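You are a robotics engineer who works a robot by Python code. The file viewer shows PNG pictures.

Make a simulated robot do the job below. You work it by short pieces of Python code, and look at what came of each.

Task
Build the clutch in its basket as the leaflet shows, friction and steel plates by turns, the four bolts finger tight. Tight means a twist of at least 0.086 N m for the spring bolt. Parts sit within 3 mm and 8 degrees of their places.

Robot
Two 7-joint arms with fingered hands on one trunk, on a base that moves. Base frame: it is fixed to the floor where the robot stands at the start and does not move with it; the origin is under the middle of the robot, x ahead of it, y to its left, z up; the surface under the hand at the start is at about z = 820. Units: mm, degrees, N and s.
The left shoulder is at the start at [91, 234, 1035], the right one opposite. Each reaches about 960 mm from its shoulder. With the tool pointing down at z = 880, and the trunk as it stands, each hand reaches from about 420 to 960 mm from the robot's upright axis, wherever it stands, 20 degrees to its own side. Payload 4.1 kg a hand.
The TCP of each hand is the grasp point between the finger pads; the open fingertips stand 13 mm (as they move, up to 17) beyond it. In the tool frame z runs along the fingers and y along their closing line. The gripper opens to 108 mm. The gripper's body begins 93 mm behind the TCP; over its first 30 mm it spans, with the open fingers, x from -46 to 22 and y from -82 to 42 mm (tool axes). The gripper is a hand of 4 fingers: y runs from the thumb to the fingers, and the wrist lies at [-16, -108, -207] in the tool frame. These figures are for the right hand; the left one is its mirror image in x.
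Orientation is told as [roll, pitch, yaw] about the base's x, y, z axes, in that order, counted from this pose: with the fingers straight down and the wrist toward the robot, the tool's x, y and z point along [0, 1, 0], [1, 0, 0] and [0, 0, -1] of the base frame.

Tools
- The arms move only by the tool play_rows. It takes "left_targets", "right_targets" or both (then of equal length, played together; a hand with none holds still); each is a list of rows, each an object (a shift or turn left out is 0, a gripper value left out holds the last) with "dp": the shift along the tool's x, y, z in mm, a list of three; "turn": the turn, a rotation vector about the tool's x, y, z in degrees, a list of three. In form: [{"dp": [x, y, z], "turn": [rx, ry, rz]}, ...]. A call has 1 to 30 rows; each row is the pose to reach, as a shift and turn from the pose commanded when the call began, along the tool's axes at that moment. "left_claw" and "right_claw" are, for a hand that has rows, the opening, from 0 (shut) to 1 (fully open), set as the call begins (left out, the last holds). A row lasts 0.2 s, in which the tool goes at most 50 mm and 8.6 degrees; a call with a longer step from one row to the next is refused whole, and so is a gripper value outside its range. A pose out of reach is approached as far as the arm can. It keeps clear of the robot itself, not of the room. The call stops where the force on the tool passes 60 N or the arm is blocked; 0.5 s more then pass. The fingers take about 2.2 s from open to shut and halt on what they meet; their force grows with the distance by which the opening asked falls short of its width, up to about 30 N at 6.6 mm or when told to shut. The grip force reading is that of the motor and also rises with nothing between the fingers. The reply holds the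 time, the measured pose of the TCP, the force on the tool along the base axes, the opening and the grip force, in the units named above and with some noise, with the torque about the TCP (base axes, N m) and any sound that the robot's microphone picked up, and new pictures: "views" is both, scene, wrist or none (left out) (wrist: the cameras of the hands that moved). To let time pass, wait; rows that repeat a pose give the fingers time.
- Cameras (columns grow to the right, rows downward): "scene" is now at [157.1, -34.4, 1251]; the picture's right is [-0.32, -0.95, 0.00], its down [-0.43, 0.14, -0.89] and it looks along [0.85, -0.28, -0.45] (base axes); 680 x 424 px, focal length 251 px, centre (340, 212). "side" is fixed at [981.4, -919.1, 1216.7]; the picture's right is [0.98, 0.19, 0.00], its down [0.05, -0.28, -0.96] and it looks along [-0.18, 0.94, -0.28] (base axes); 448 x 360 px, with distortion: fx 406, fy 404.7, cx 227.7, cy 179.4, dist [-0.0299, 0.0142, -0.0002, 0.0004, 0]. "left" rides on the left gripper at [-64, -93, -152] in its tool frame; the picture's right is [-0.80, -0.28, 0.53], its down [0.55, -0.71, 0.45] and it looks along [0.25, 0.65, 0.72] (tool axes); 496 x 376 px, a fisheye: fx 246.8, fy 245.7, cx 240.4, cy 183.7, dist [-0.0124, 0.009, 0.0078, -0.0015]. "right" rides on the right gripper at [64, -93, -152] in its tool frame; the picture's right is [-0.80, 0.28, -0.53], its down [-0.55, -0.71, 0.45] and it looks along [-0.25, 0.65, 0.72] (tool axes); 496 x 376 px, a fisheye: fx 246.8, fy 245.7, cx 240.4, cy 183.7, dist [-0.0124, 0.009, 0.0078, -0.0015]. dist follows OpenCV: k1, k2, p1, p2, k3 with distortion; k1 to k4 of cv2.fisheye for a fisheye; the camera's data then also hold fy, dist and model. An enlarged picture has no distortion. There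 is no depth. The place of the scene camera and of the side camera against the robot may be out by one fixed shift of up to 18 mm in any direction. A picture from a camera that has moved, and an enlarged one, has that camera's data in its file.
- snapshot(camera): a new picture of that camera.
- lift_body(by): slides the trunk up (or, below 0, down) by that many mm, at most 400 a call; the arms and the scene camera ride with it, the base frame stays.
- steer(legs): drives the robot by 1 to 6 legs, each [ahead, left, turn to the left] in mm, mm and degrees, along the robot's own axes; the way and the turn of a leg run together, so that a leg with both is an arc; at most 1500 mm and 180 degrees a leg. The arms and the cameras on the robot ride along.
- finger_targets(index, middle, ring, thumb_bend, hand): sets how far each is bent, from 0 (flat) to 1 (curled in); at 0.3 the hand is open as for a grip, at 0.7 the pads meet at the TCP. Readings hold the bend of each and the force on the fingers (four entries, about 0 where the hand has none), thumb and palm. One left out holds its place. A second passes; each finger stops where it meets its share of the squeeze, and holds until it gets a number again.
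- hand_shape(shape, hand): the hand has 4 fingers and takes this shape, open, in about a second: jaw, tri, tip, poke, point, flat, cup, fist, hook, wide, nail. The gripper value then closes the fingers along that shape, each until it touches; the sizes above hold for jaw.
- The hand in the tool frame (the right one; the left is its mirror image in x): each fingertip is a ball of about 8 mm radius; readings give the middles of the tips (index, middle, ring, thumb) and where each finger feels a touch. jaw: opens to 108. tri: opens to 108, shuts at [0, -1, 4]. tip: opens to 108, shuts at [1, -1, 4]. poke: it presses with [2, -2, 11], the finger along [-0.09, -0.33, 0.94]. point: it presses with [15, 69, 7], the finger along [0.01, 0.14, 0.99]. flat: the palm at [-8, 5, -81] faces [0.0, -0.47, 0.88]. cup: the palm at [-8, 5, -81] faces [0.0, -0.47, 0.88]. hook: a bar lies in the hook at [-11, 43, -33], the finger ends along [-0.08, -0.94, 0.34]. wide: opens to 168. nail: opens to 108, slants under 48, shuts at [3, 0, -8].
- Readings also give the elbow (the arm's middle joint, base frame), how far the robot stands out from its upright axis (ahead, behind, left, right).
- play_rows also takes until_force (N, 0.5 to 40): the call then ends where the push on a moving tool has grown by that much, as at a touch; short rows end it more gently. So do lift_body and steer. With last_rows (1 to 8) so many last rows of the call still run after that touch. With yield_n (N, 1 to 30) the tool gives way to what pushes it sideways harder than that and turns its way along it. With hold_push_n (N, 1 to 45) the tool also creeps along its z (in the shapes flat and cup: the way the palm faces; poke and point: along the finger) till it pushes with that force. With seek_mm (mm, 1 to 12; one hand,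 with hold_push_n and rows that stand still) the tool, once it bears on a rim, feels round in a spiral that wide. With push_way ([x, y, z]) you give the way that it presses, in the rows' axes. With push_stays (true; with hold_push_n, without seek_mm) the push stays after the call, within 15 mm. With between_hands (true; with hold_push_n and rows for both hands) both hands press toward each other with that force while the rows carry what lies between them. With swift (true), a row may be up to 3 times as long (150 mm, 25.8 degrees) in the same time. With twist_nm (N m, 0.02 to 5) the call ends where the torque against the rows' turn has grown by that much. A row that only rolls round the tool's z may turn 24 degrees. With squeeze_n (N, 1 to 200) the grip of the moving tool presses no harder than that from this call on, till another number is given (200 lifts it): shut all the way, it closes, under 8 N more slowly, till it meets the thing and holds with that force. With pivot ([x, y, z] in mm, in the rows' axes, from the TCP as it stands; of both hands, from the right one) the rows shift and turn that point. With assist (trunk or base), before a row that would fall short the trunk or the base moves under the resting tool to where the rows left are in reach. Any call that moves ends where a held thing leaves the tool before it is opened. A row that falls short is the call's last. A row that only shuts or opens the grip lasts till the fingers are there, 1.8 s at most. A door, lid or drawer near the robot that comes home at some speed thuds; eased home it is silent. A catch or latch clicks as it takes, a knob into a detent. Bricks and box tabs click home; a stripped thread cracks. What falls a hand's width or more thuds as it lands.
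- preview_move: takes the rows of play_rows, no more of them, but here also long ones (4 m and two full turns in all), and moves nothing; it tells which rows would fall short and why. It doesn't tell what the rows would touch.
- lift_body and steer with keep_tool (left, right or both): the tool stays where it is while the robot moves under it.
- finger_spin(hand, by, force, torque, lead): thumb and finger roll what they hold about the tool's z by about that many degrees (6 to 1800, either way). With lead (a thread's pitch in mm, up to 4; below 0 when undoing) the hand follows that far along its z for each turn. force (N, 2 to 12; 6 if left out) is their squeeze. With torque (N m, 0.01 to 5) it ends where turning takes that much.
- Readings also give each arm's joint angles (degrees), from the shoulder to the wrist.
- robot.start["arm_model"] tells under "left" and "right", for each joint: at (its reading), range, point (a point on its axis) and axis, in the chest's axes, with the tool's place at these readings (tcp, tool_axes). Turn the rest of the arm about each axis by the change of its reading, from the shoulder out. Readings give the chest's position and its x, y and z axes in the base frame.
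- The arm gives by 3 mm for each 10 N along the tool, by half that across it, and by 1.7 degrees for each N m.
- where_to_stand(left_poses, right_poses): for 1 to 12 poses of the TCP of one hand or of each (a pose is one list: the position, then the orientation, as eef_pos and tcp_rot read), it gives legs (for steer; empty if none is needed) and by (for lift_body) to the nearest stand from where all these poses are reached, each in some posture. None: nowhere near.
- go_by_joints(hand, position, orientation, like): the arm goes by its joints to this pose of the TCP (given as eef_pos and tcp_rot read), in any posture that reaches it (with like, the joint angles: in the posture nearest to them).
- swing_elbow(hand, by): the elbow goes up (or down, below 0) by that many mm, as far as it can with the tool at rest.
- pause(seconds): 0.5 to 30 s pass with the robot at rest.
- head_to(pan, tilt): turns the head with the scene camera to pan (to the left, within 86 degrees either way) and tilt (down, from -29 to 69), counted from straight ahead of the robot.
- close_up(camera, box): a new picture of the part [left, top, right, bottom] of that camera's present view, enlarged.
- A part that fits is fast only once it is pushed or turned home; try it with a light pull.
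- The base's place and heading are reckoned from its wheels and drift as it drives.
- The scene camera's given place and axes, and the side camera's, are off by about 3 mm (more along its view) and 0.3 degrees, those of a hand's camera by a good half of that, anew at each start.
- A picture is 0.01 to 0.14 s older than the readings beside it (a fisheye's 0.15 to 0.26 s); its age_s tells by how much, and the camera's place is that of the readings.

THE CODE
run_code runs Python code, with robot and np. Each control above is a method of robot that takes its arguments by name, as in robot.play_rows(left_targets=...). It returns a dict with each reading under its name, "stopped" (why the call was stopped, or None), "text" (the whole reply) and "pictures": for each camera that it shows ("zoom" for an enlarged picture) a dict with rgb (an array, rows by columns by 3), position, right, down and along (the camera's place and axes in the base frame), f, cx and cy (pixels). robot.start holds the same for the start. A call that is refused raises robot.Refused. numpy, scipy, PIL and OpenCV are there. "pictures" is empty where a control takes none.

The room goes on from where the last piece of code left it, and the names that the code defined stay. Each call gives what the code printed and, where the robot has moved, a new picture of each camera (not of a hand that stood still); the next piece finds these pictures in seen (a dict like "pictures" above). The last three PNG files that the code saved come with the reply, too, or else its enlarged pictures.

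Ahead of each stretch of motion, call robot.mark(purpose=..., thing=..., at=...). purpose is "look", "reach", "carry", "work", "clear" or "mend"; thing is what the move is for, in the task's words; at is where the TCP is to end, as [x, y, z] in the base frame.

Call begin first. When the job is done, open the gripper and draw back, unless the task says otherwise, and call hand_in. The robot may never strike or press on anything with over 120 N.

Request:
begin()

```text
The code runs in /workdir/runs/start0.
t: 0.0
left_eef_pos: [579.6, 283.0, 1097.1]
left_tcp_rot: [0.0, 0.1, 0.0]
left_contact_force: [-0.4, -0.1, 0.5]
left_moment: [0.0, -0.03, -0.01]
left_grip_width: 107.5
left_finger_force: 0.0
left_shape: jaw
left_bend: [0.3, 0.3, 0.3, 0.3]
left_finger forces: [0.1, 0.0, 0.1, 0.1, 0.1, 0.0]
left_fingertips: [[-9.6, 61.5, 4.4], [10.7, 61.6, 4.2], [28.3, 62.4, 0.2], [7.0, -60.9, 1.4]]
left_joint angles: [78.3, 73.8, -32.4, 121.1, 83.0, -102.5, 61.3]
left_elbow: [319.0, 535.9, 1108.6]
right_eef_pos: [599.2, -298.5, 1102.3]
right_tcp_rot: [0.1, 0.1, 0.0]
right_contact_force: [-0.4, 0.0, -1.0]
right_moment: [-0.07, 0.02, 0.01]
right_grip_width: 107.5
right_finger_force: 0.0
right_shape: jaw
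right_bend: [0.3, 0.3, 0.3, 0.3]
right_finger forces: [0.1, 0.0, 0.1, 0.0, 0.0, 0.0]
right_fingertips: [[9.2, 61.4, 3.4], [-9.6, 62.4, 3.8], [-28.2, 62.7, 0.0], [-7.3, -60.5, 1.7]]
right_joint angles: [82.1, 73.6, -33.9, 93.5, -100.6, 99.8, -144.8]
right_elbow: [321.8, -529.6, 1121.5]
trunk travel left (down, up): [-525.0, 415.0]
robot x, y, heading: [0.1, 0.9, -0.1]
stands out: [681.0, 289.0, 614.0, 611.0]
chest position: [5.1, -1.0, 1018.8]
chest axes: [[1.0, 0.0, -0.0039], [0.0, 1.0, 0.0001], [0.0039, -0.0001, 1.0]]
head pan, tilt: [-18.5, 26.4]
at 0 s; pictures: scene, right, left, side
```

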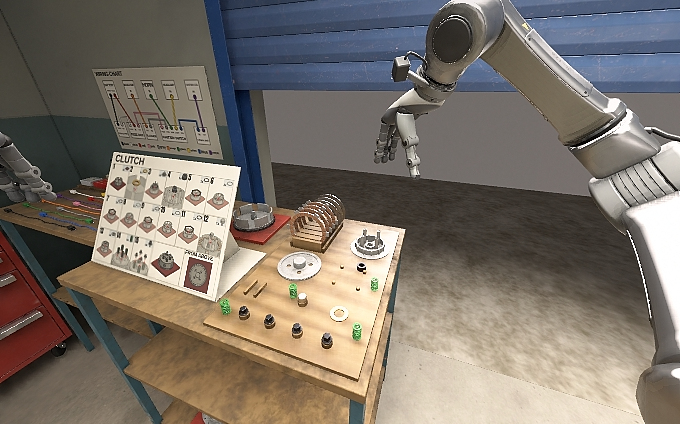

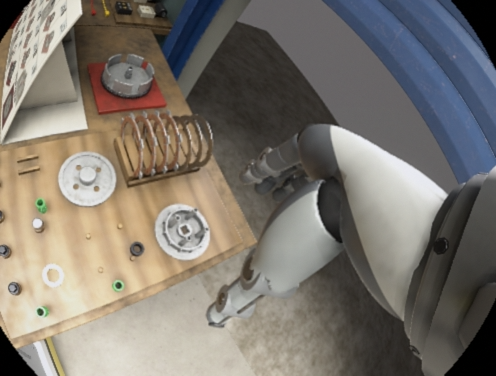

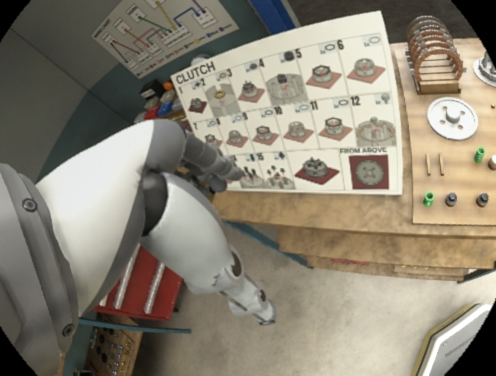

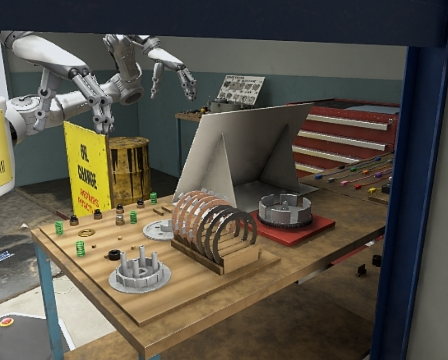

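```python
import cv2, os
from PIL import Image
print(robot.start.keys())
for k,v in robot.start['pictures'].items():
    print(k,{a:(b if a!='rgb' else b.shape) for a,b in v.items()})
r=robot.close_up(camera='scene',box=[85,145,245,305])
print(r['text'])
Image.fromarray(r['pictures']['zoom']['rgb']).save('a.png')
r=robot.close_up(camera='left',box=[165,10,410,205])
Image.fromarray(r['pictures']['zoom']['rgb']).save('b.png')
r=robot.close_up(camera='scene',box=[195,185,415,385])
Image.fromarray(r['pictures']['zoom']['rgb']).save('c.png')
print({a:(b if a!='rgb' else b.shape) for a,b in r['pictures']['zoom'].items()})
```

```text
dict_keys(['stopped', 'text', 't', 'left_eef_pos', 'left_tcp_rot', 'left_contact_force', 'left_moment', 'left_grip_width', 'left_finger_force', 'left_shape', 'left_bend', 'left_finger forces', 'left_fingertips', 'left_joint angles', 'left_elbow', 'right_eef_pos', 'right_tcp_rot', 'right_contact_force', 'right_moment', 'right_grip_width', 'right_finger_force', 'right_shape', 'right_bend', 'right_finger forces', 'right_fingertips', 'right_joint angles', 'right_elbow', 'trunk travel left (down, up)', 'robot x, y, heading', 'stands out', 'chest position', 'chest axes', 'head pan, tilt', 'pictures', 'arm_model'])
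scene {'position': array([ 157.1,  -34.4, 1251. ]), 'right': array([-0.3172, -0.9483,  0.0011]), 'down': array([-0.4256,  0.1413, -0.8938]), 'along': array([ 0.8475, -0.284 , -0.4484]), 'f': 250.7, 'cx': 340.0, 'cy': 212.0, 'age_s': 0.033, 'rgb': (424, 680, 3)}
right {'position': array([ 506.2, -234.8, 1253.6]), 'right': array([ 0.2821, -0.7984,  0.532 ]), 'down': array([-0.7072, -0.5478, -0.447 ]), 'along': array([ 0.6483, -0.2501, -0.7191]), 'f': 246.8, 'cx': 240.4, 'cy': 183.7, 'fy': 245.7, 'dist': array([-0.0124,  0.009 ,  0.0078, -0.0015]), 'model': 'fisheye', 'age_s': 0.23, 'rgb': (376, 496, 3)}
left {'position': array([ 488.6,  218.6, 1249.6]), 'right': array([-0.2819, -0.7979, -0.5328]), 'down': array([-0.7065,  0.5484, -0.4474]), 'along': array([ 0.6492,  0.2503, -0.7183]), 'f': 246.8, 'cx': 240.4, 'cy': 183.7, 'fy': 245.7, 'dist': array([-0.0124,  0.009 ,  0.0078, -0.0015]), 'model': 'fisheye', 'age_s': 0.208, 'rgb': (376, 496, 3)}
side {'position': array([ 981.4, -919.1, 1216.7]), 'right': array([0.9821, 0.1882, 0.    ]), 'down': array([ 0.0536, -0.2795, -0.9586]), 'along': array([-0.1805,  0.9415, -0.2846]), 'f': 406.0, 'cx': 227.7, 'cy': 179.4, 'fy': 404.7, 'dist': array([-0.0299,  0.0142, -0.0002,  0.0004,  0.    ]), 'model': 'radial', 'age_s': 0.05, 'rgb': (360, 448, 3)}
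2.65 times; it has an f, cx and cy of its own
{'position': array([ 157.1,  -34.4, 1251. ]), 'right': array([-0.3172, -0.9483,  0.0011]), 'down': array([-0.4256,  0.1413, -0.8938]), 'along': array([ 0.8475, -0.284 , -0.4484]), 'f': 531.6, 'cx': 414.2, 'cy': 57.2, 'age_s': 0.033, 'rgb': (424, 680, 3)}
at 0 s; pictures: a.png, b.png, c.png
```

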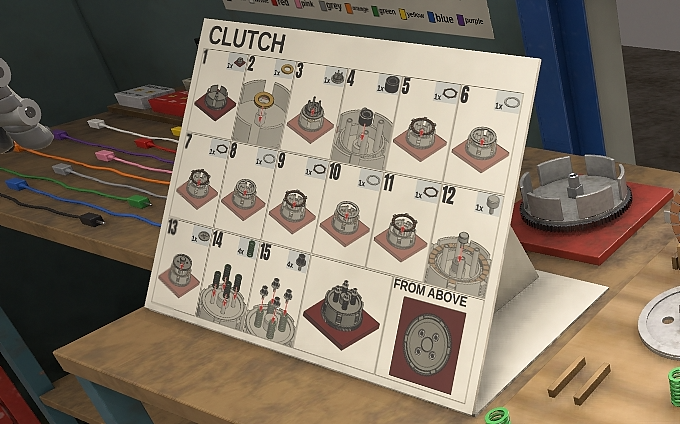

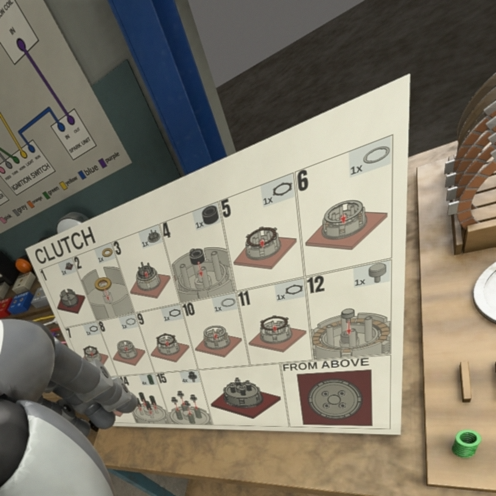

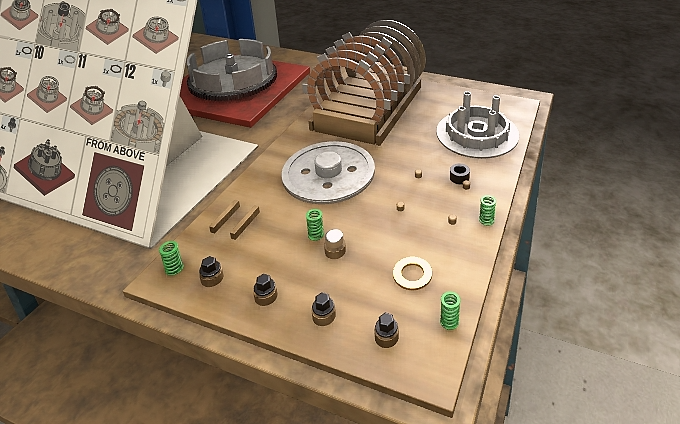

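```python
def zoom(cam,box,name=None,up=1):
    r=robot.close_up(camera=cam,box=box)
    p=r['pictures']['zoom']
    if name:
        im=Image.fromarray(p['rgb'])
        if up!=1: im=im.resize((int(im.width*up),int(im.height*up)),Image.LANCZOS)
        im.save(name)
    return p
zoom('scene',[105,158,185,208],'a.png',2)
zoom('scene',[165,165,245,215],'b.png',2)
zoom('scene',[95,198,175,248],'c.png',2)
```

```text
at 0 s; pictures: a.png, b.png, c.png
```

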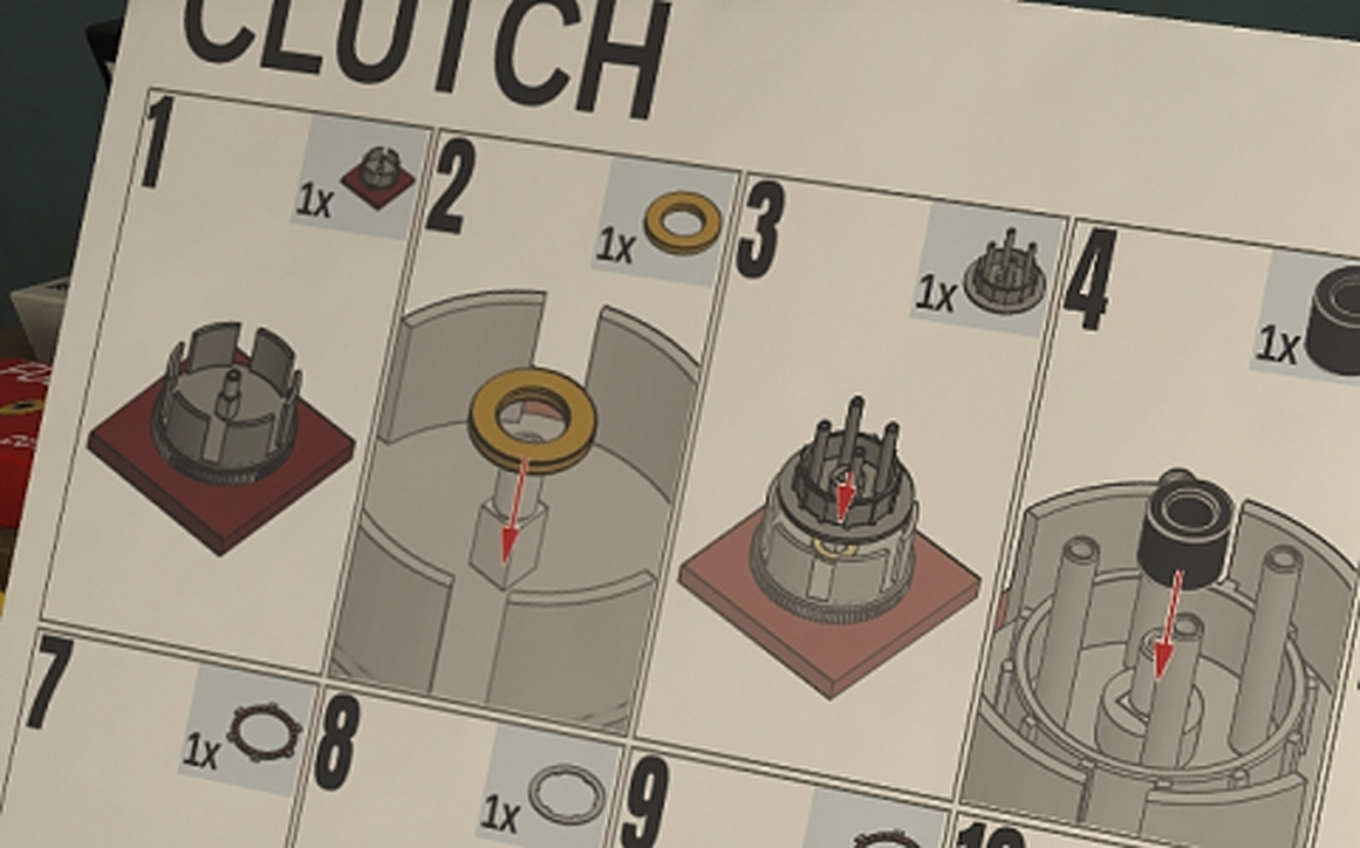

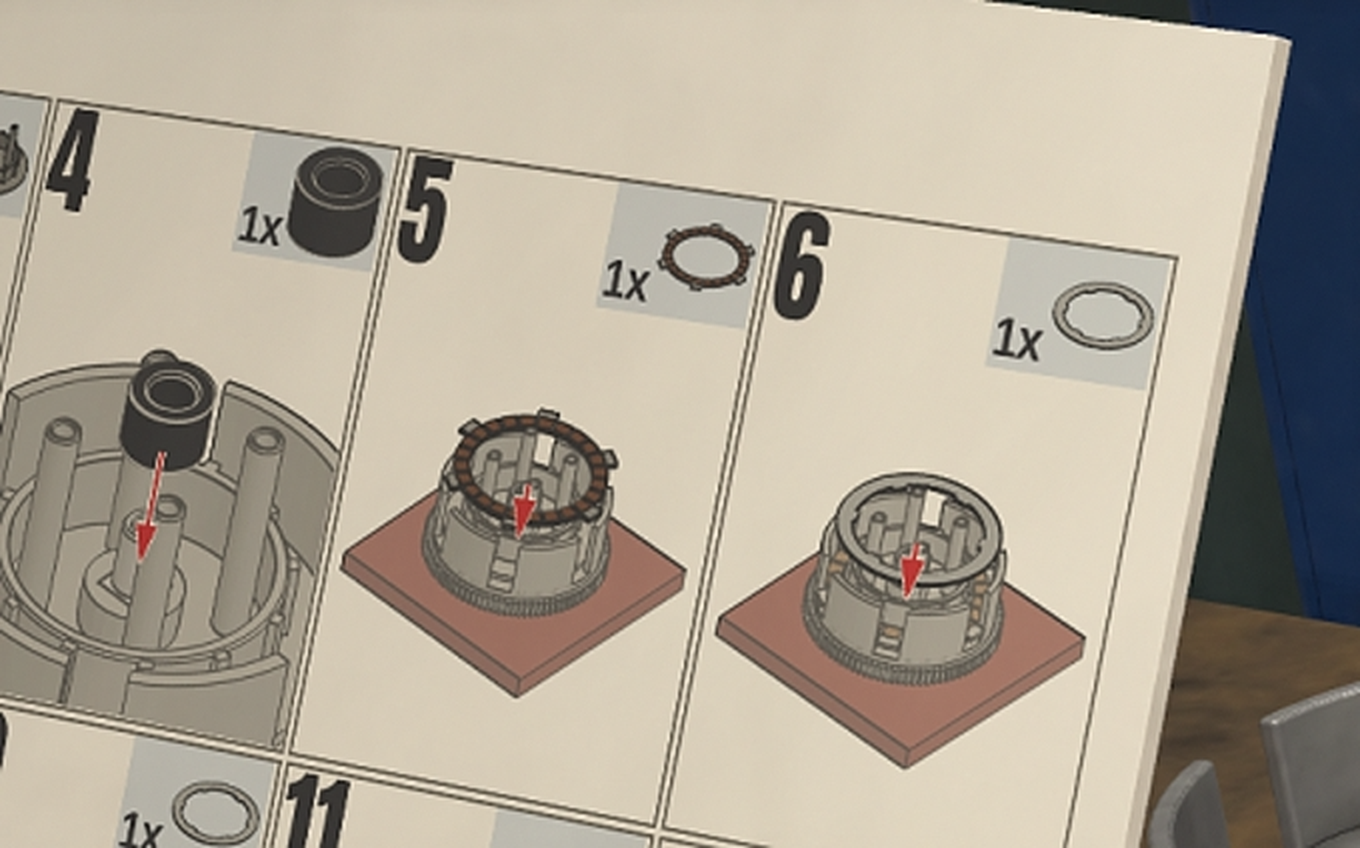

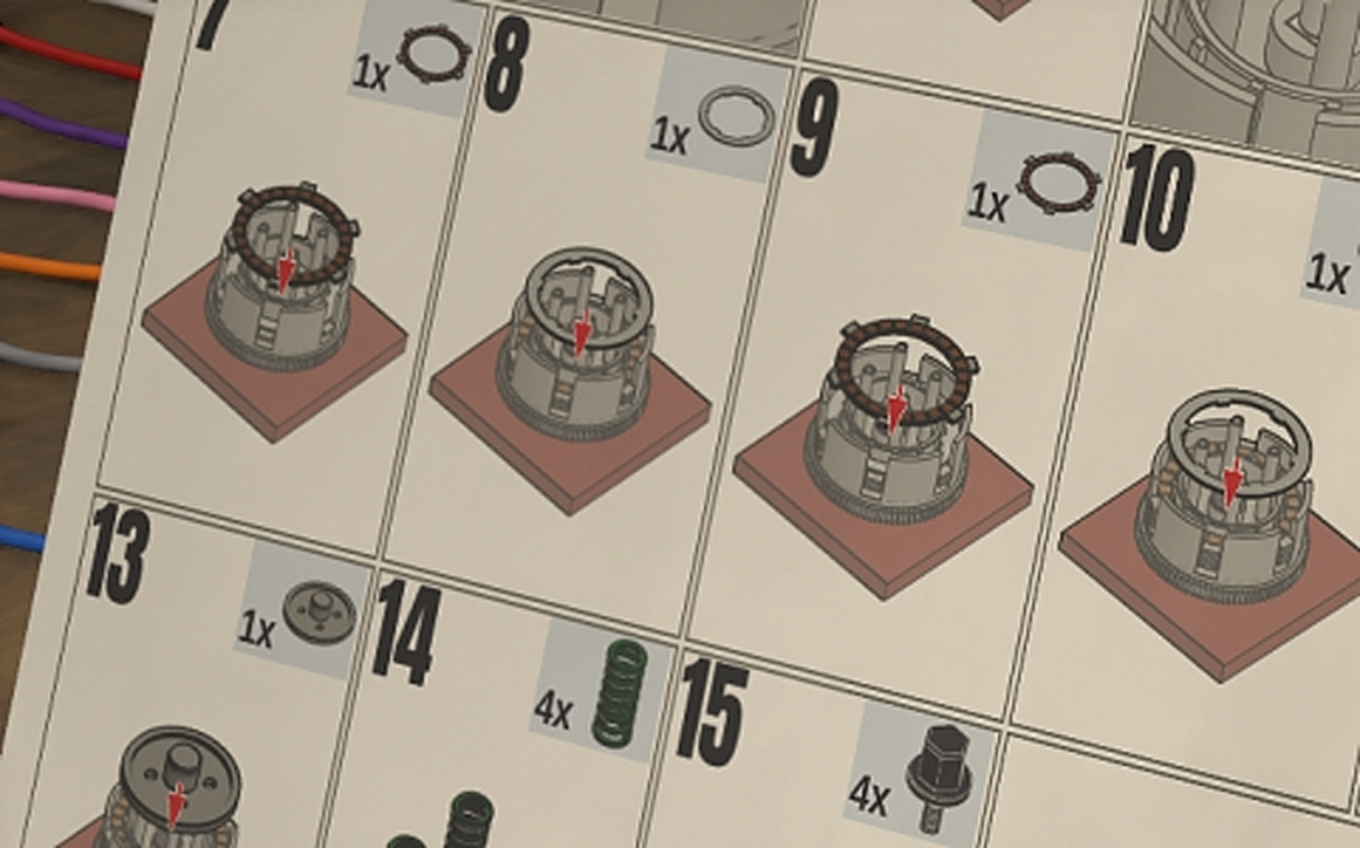

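```python
zoom('scene',[155,205,240,260],'a.png',2)
zoom('scene',[88,232,168,282],'b.png',2)
zoom('scene',[145,240,235,300],'c.png',2)
```

```text
at 0 s; pictures: a.png, b.png, c.png
```

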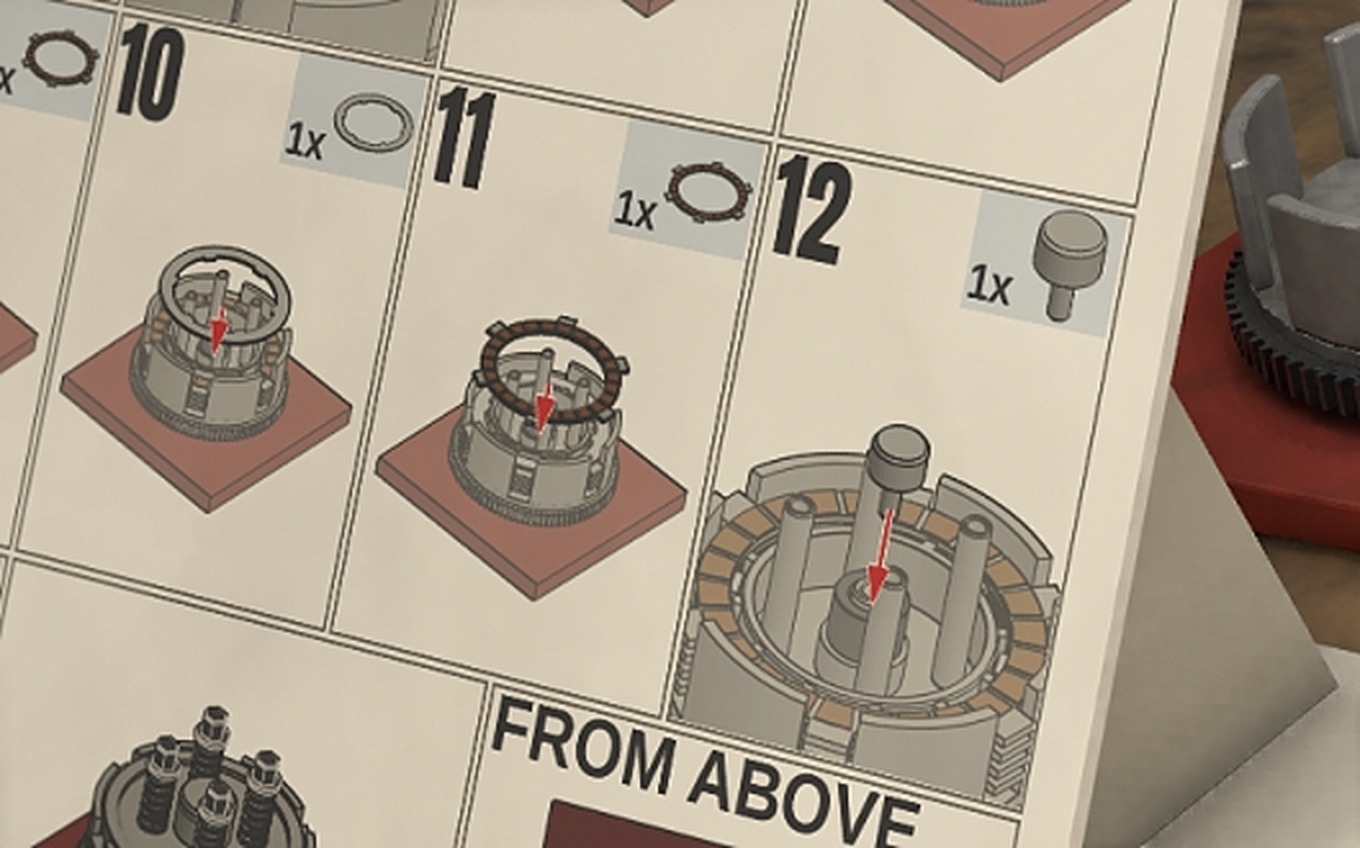

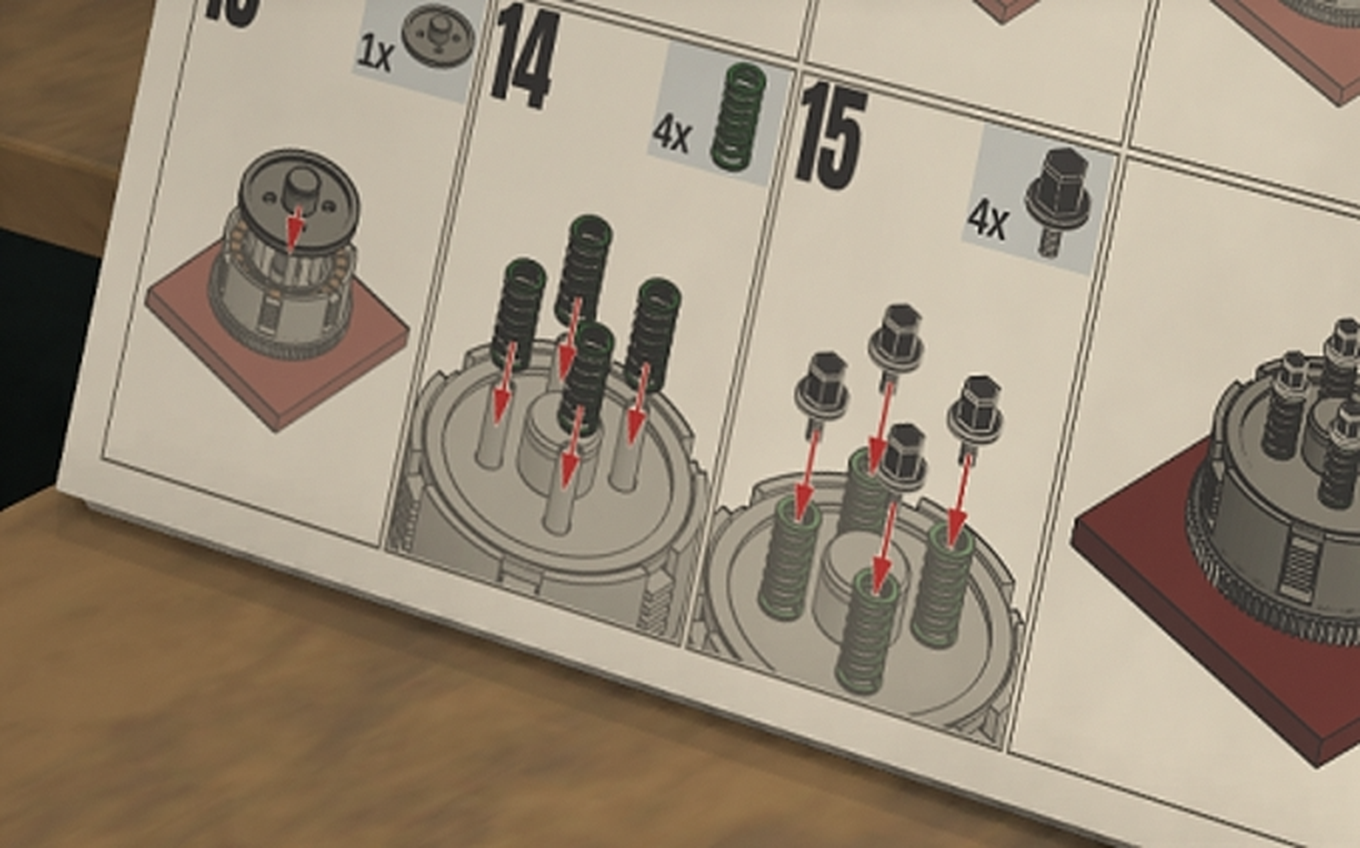

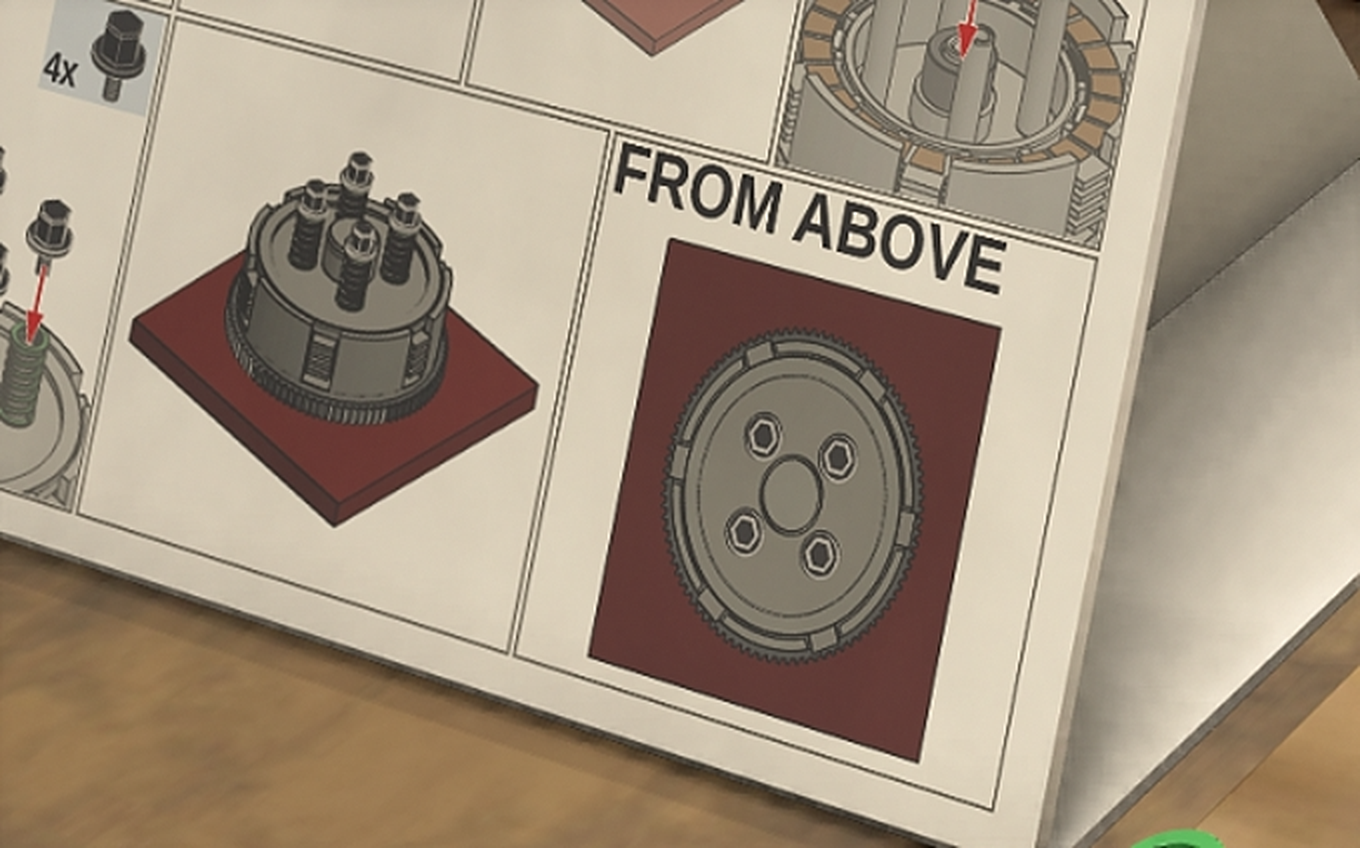

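```python
zoom('scene',[275,188,365,258],'a.png',2)
zoom('scene',[330,220,410,300],'b.png',2)
zoom('scene',[218,195,298,250],'c.png',2)
```

```text
at 0 s; pictures: a.png, b.png, c.png
```

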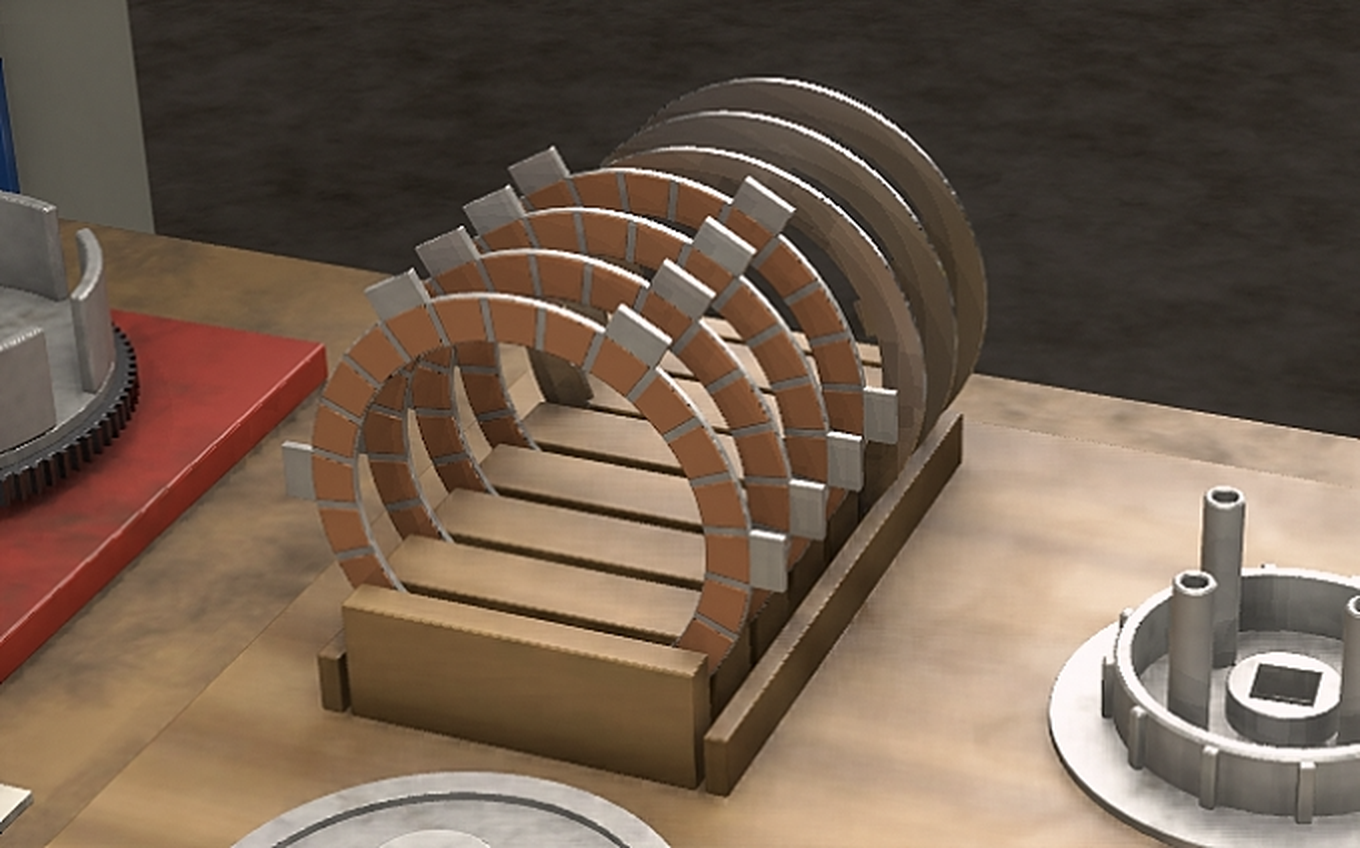

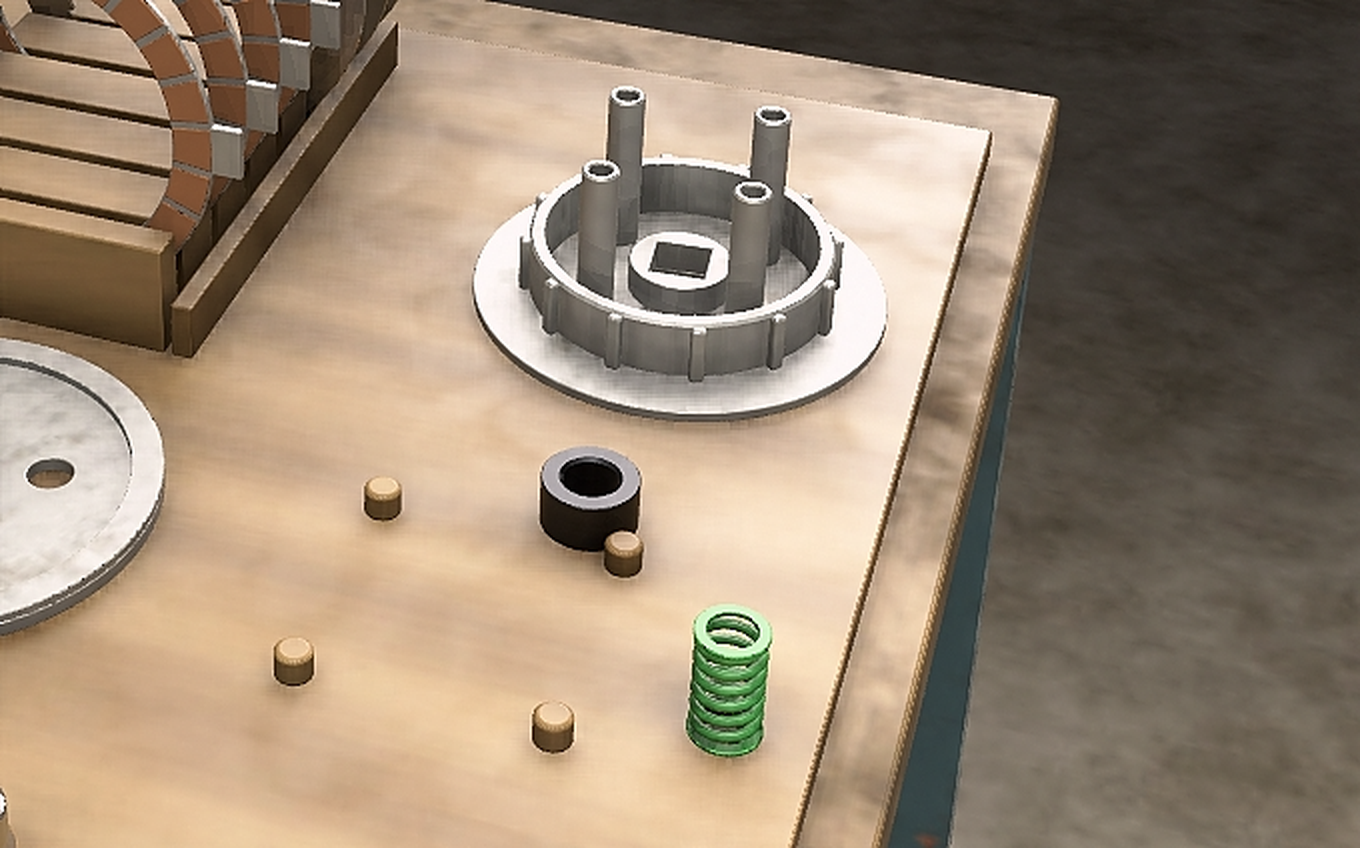

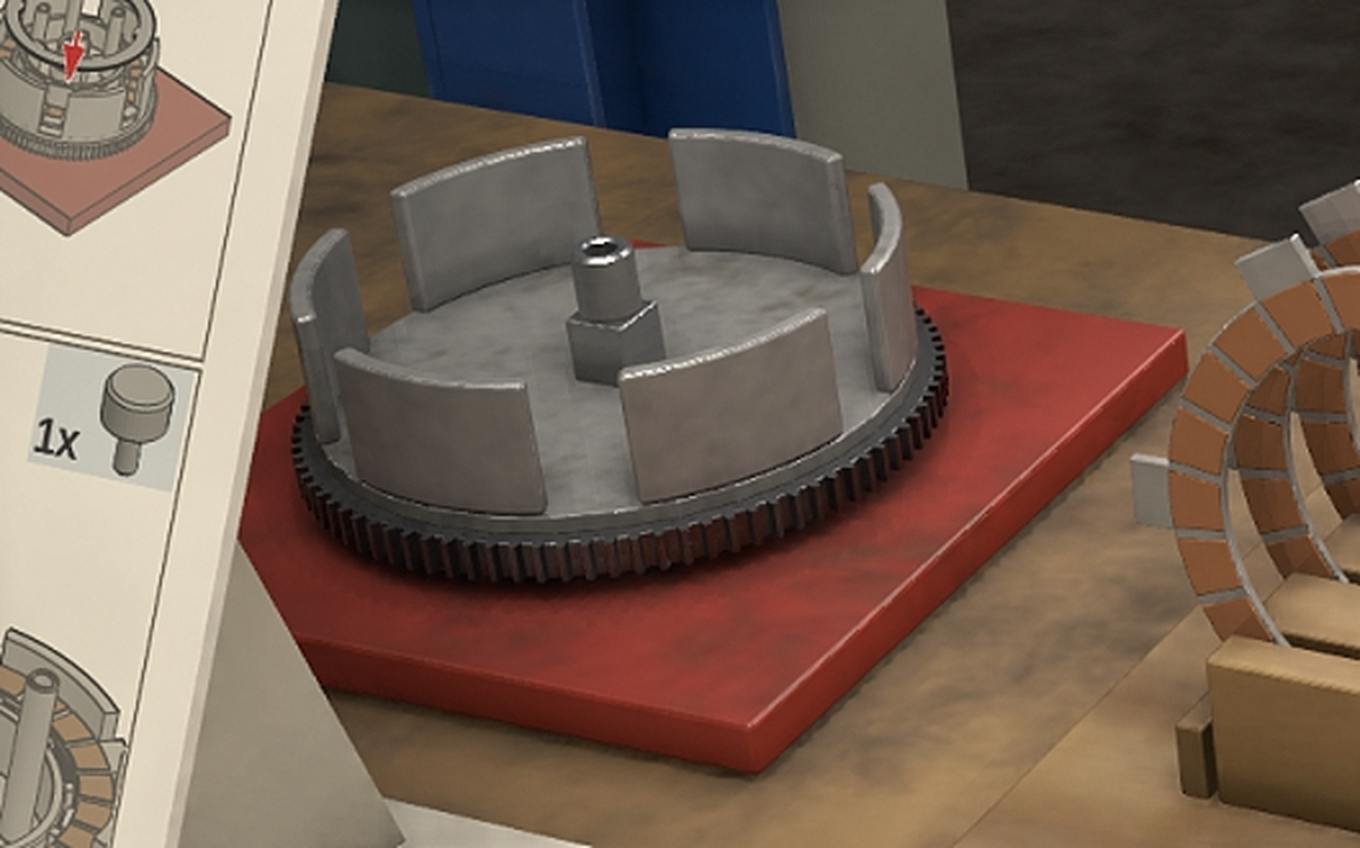

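```python
zoom('side',[160,180,270,280],'a.png',2.5)
zoom('side',[245,180,335,250],'b.png',2.5)
zoom('side',[45,190,185,305],'c.png',2.5)
```

```text
at 0 s; pictures: a.png, b.png, c.png
```

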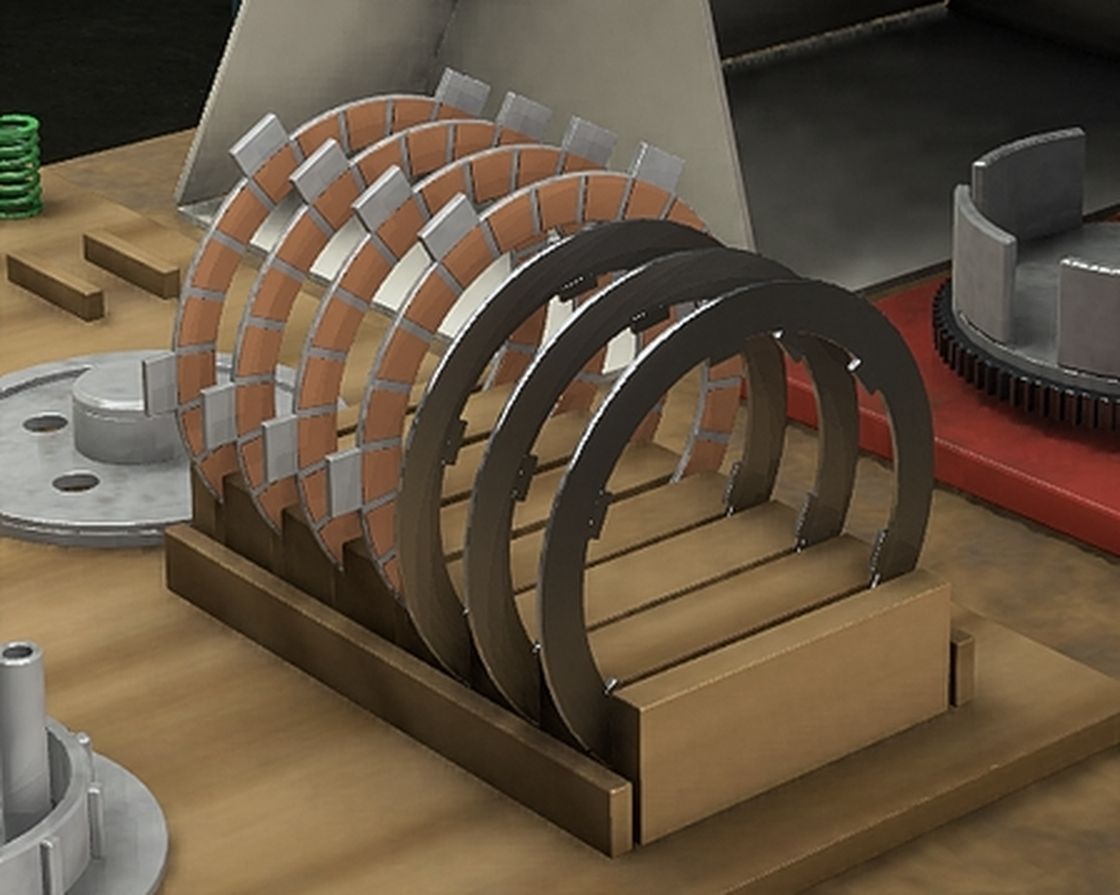

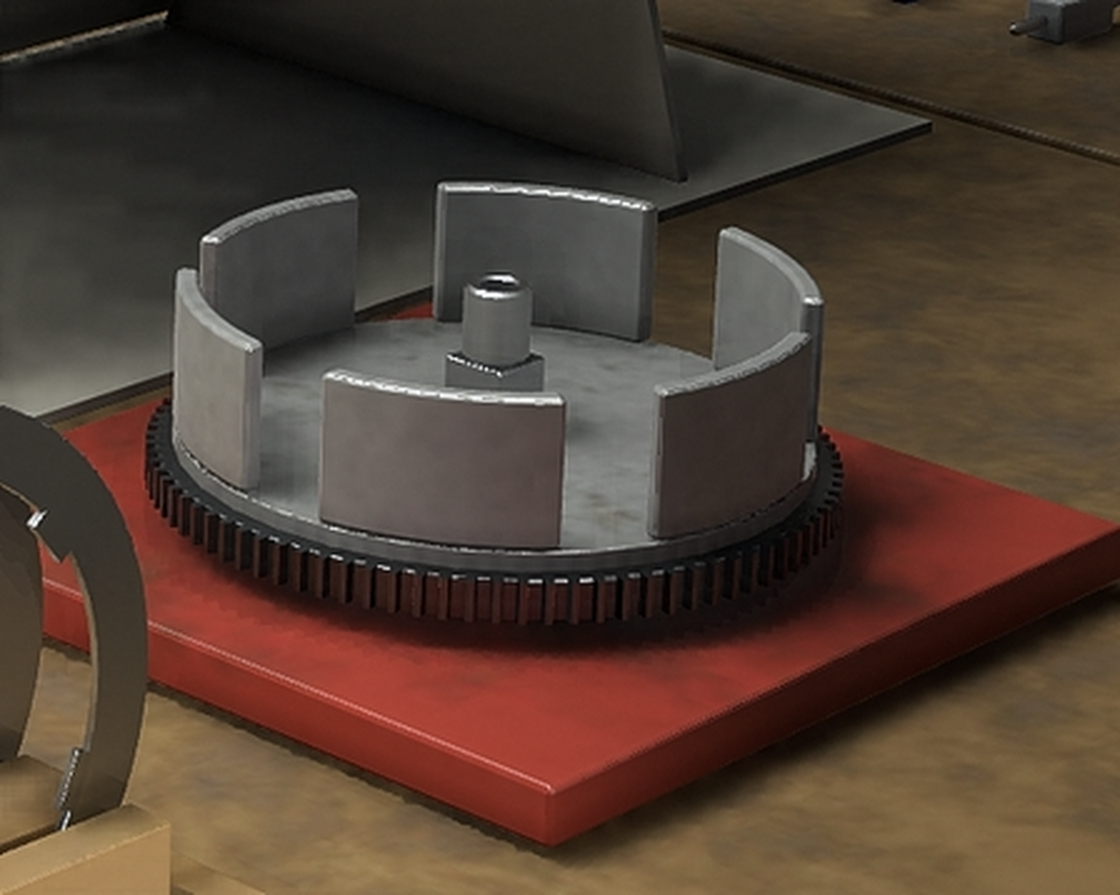

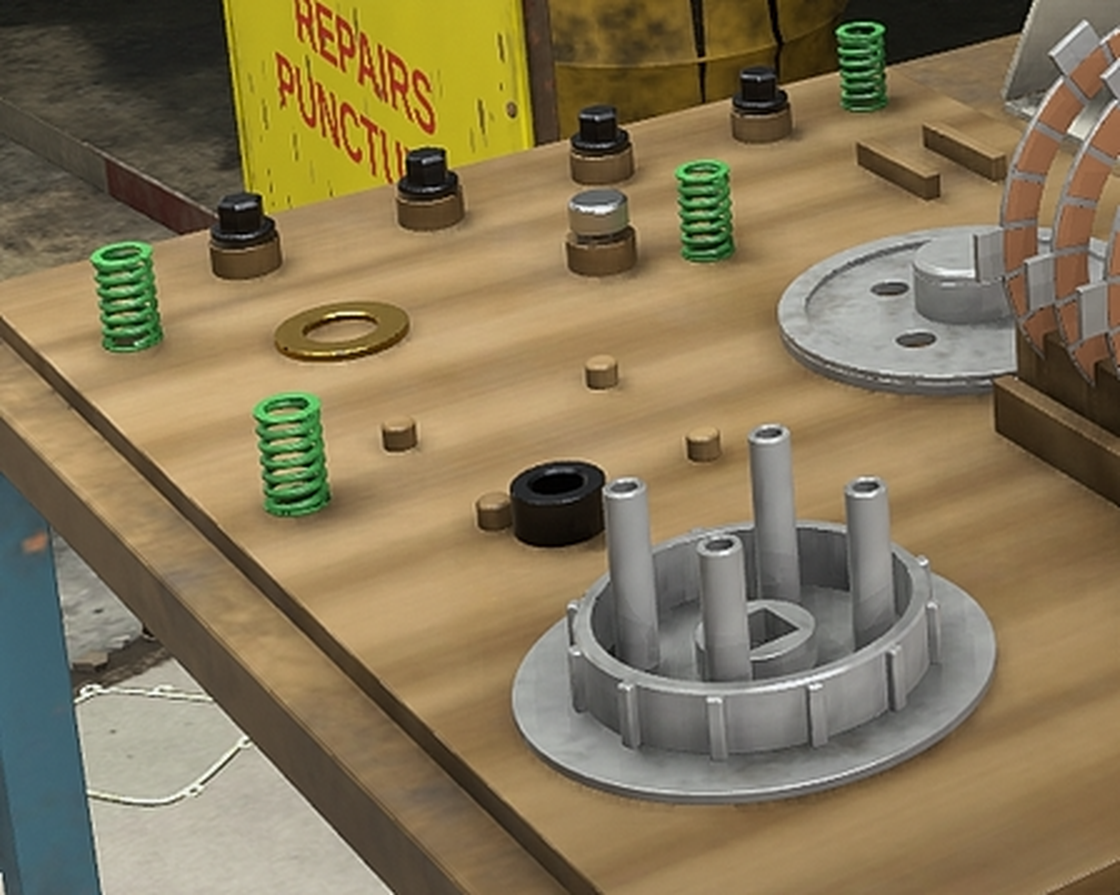

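```python
zoom('right',[110,100,220,195],'a.png',2.2)
zoom('right',[85,45,170,120],'b.png',2.2)
zoom('right',[140,190,225,270],'c.png',2.2)
```

```text
at 0 s; pictures: a.png, b.png, c.png
```

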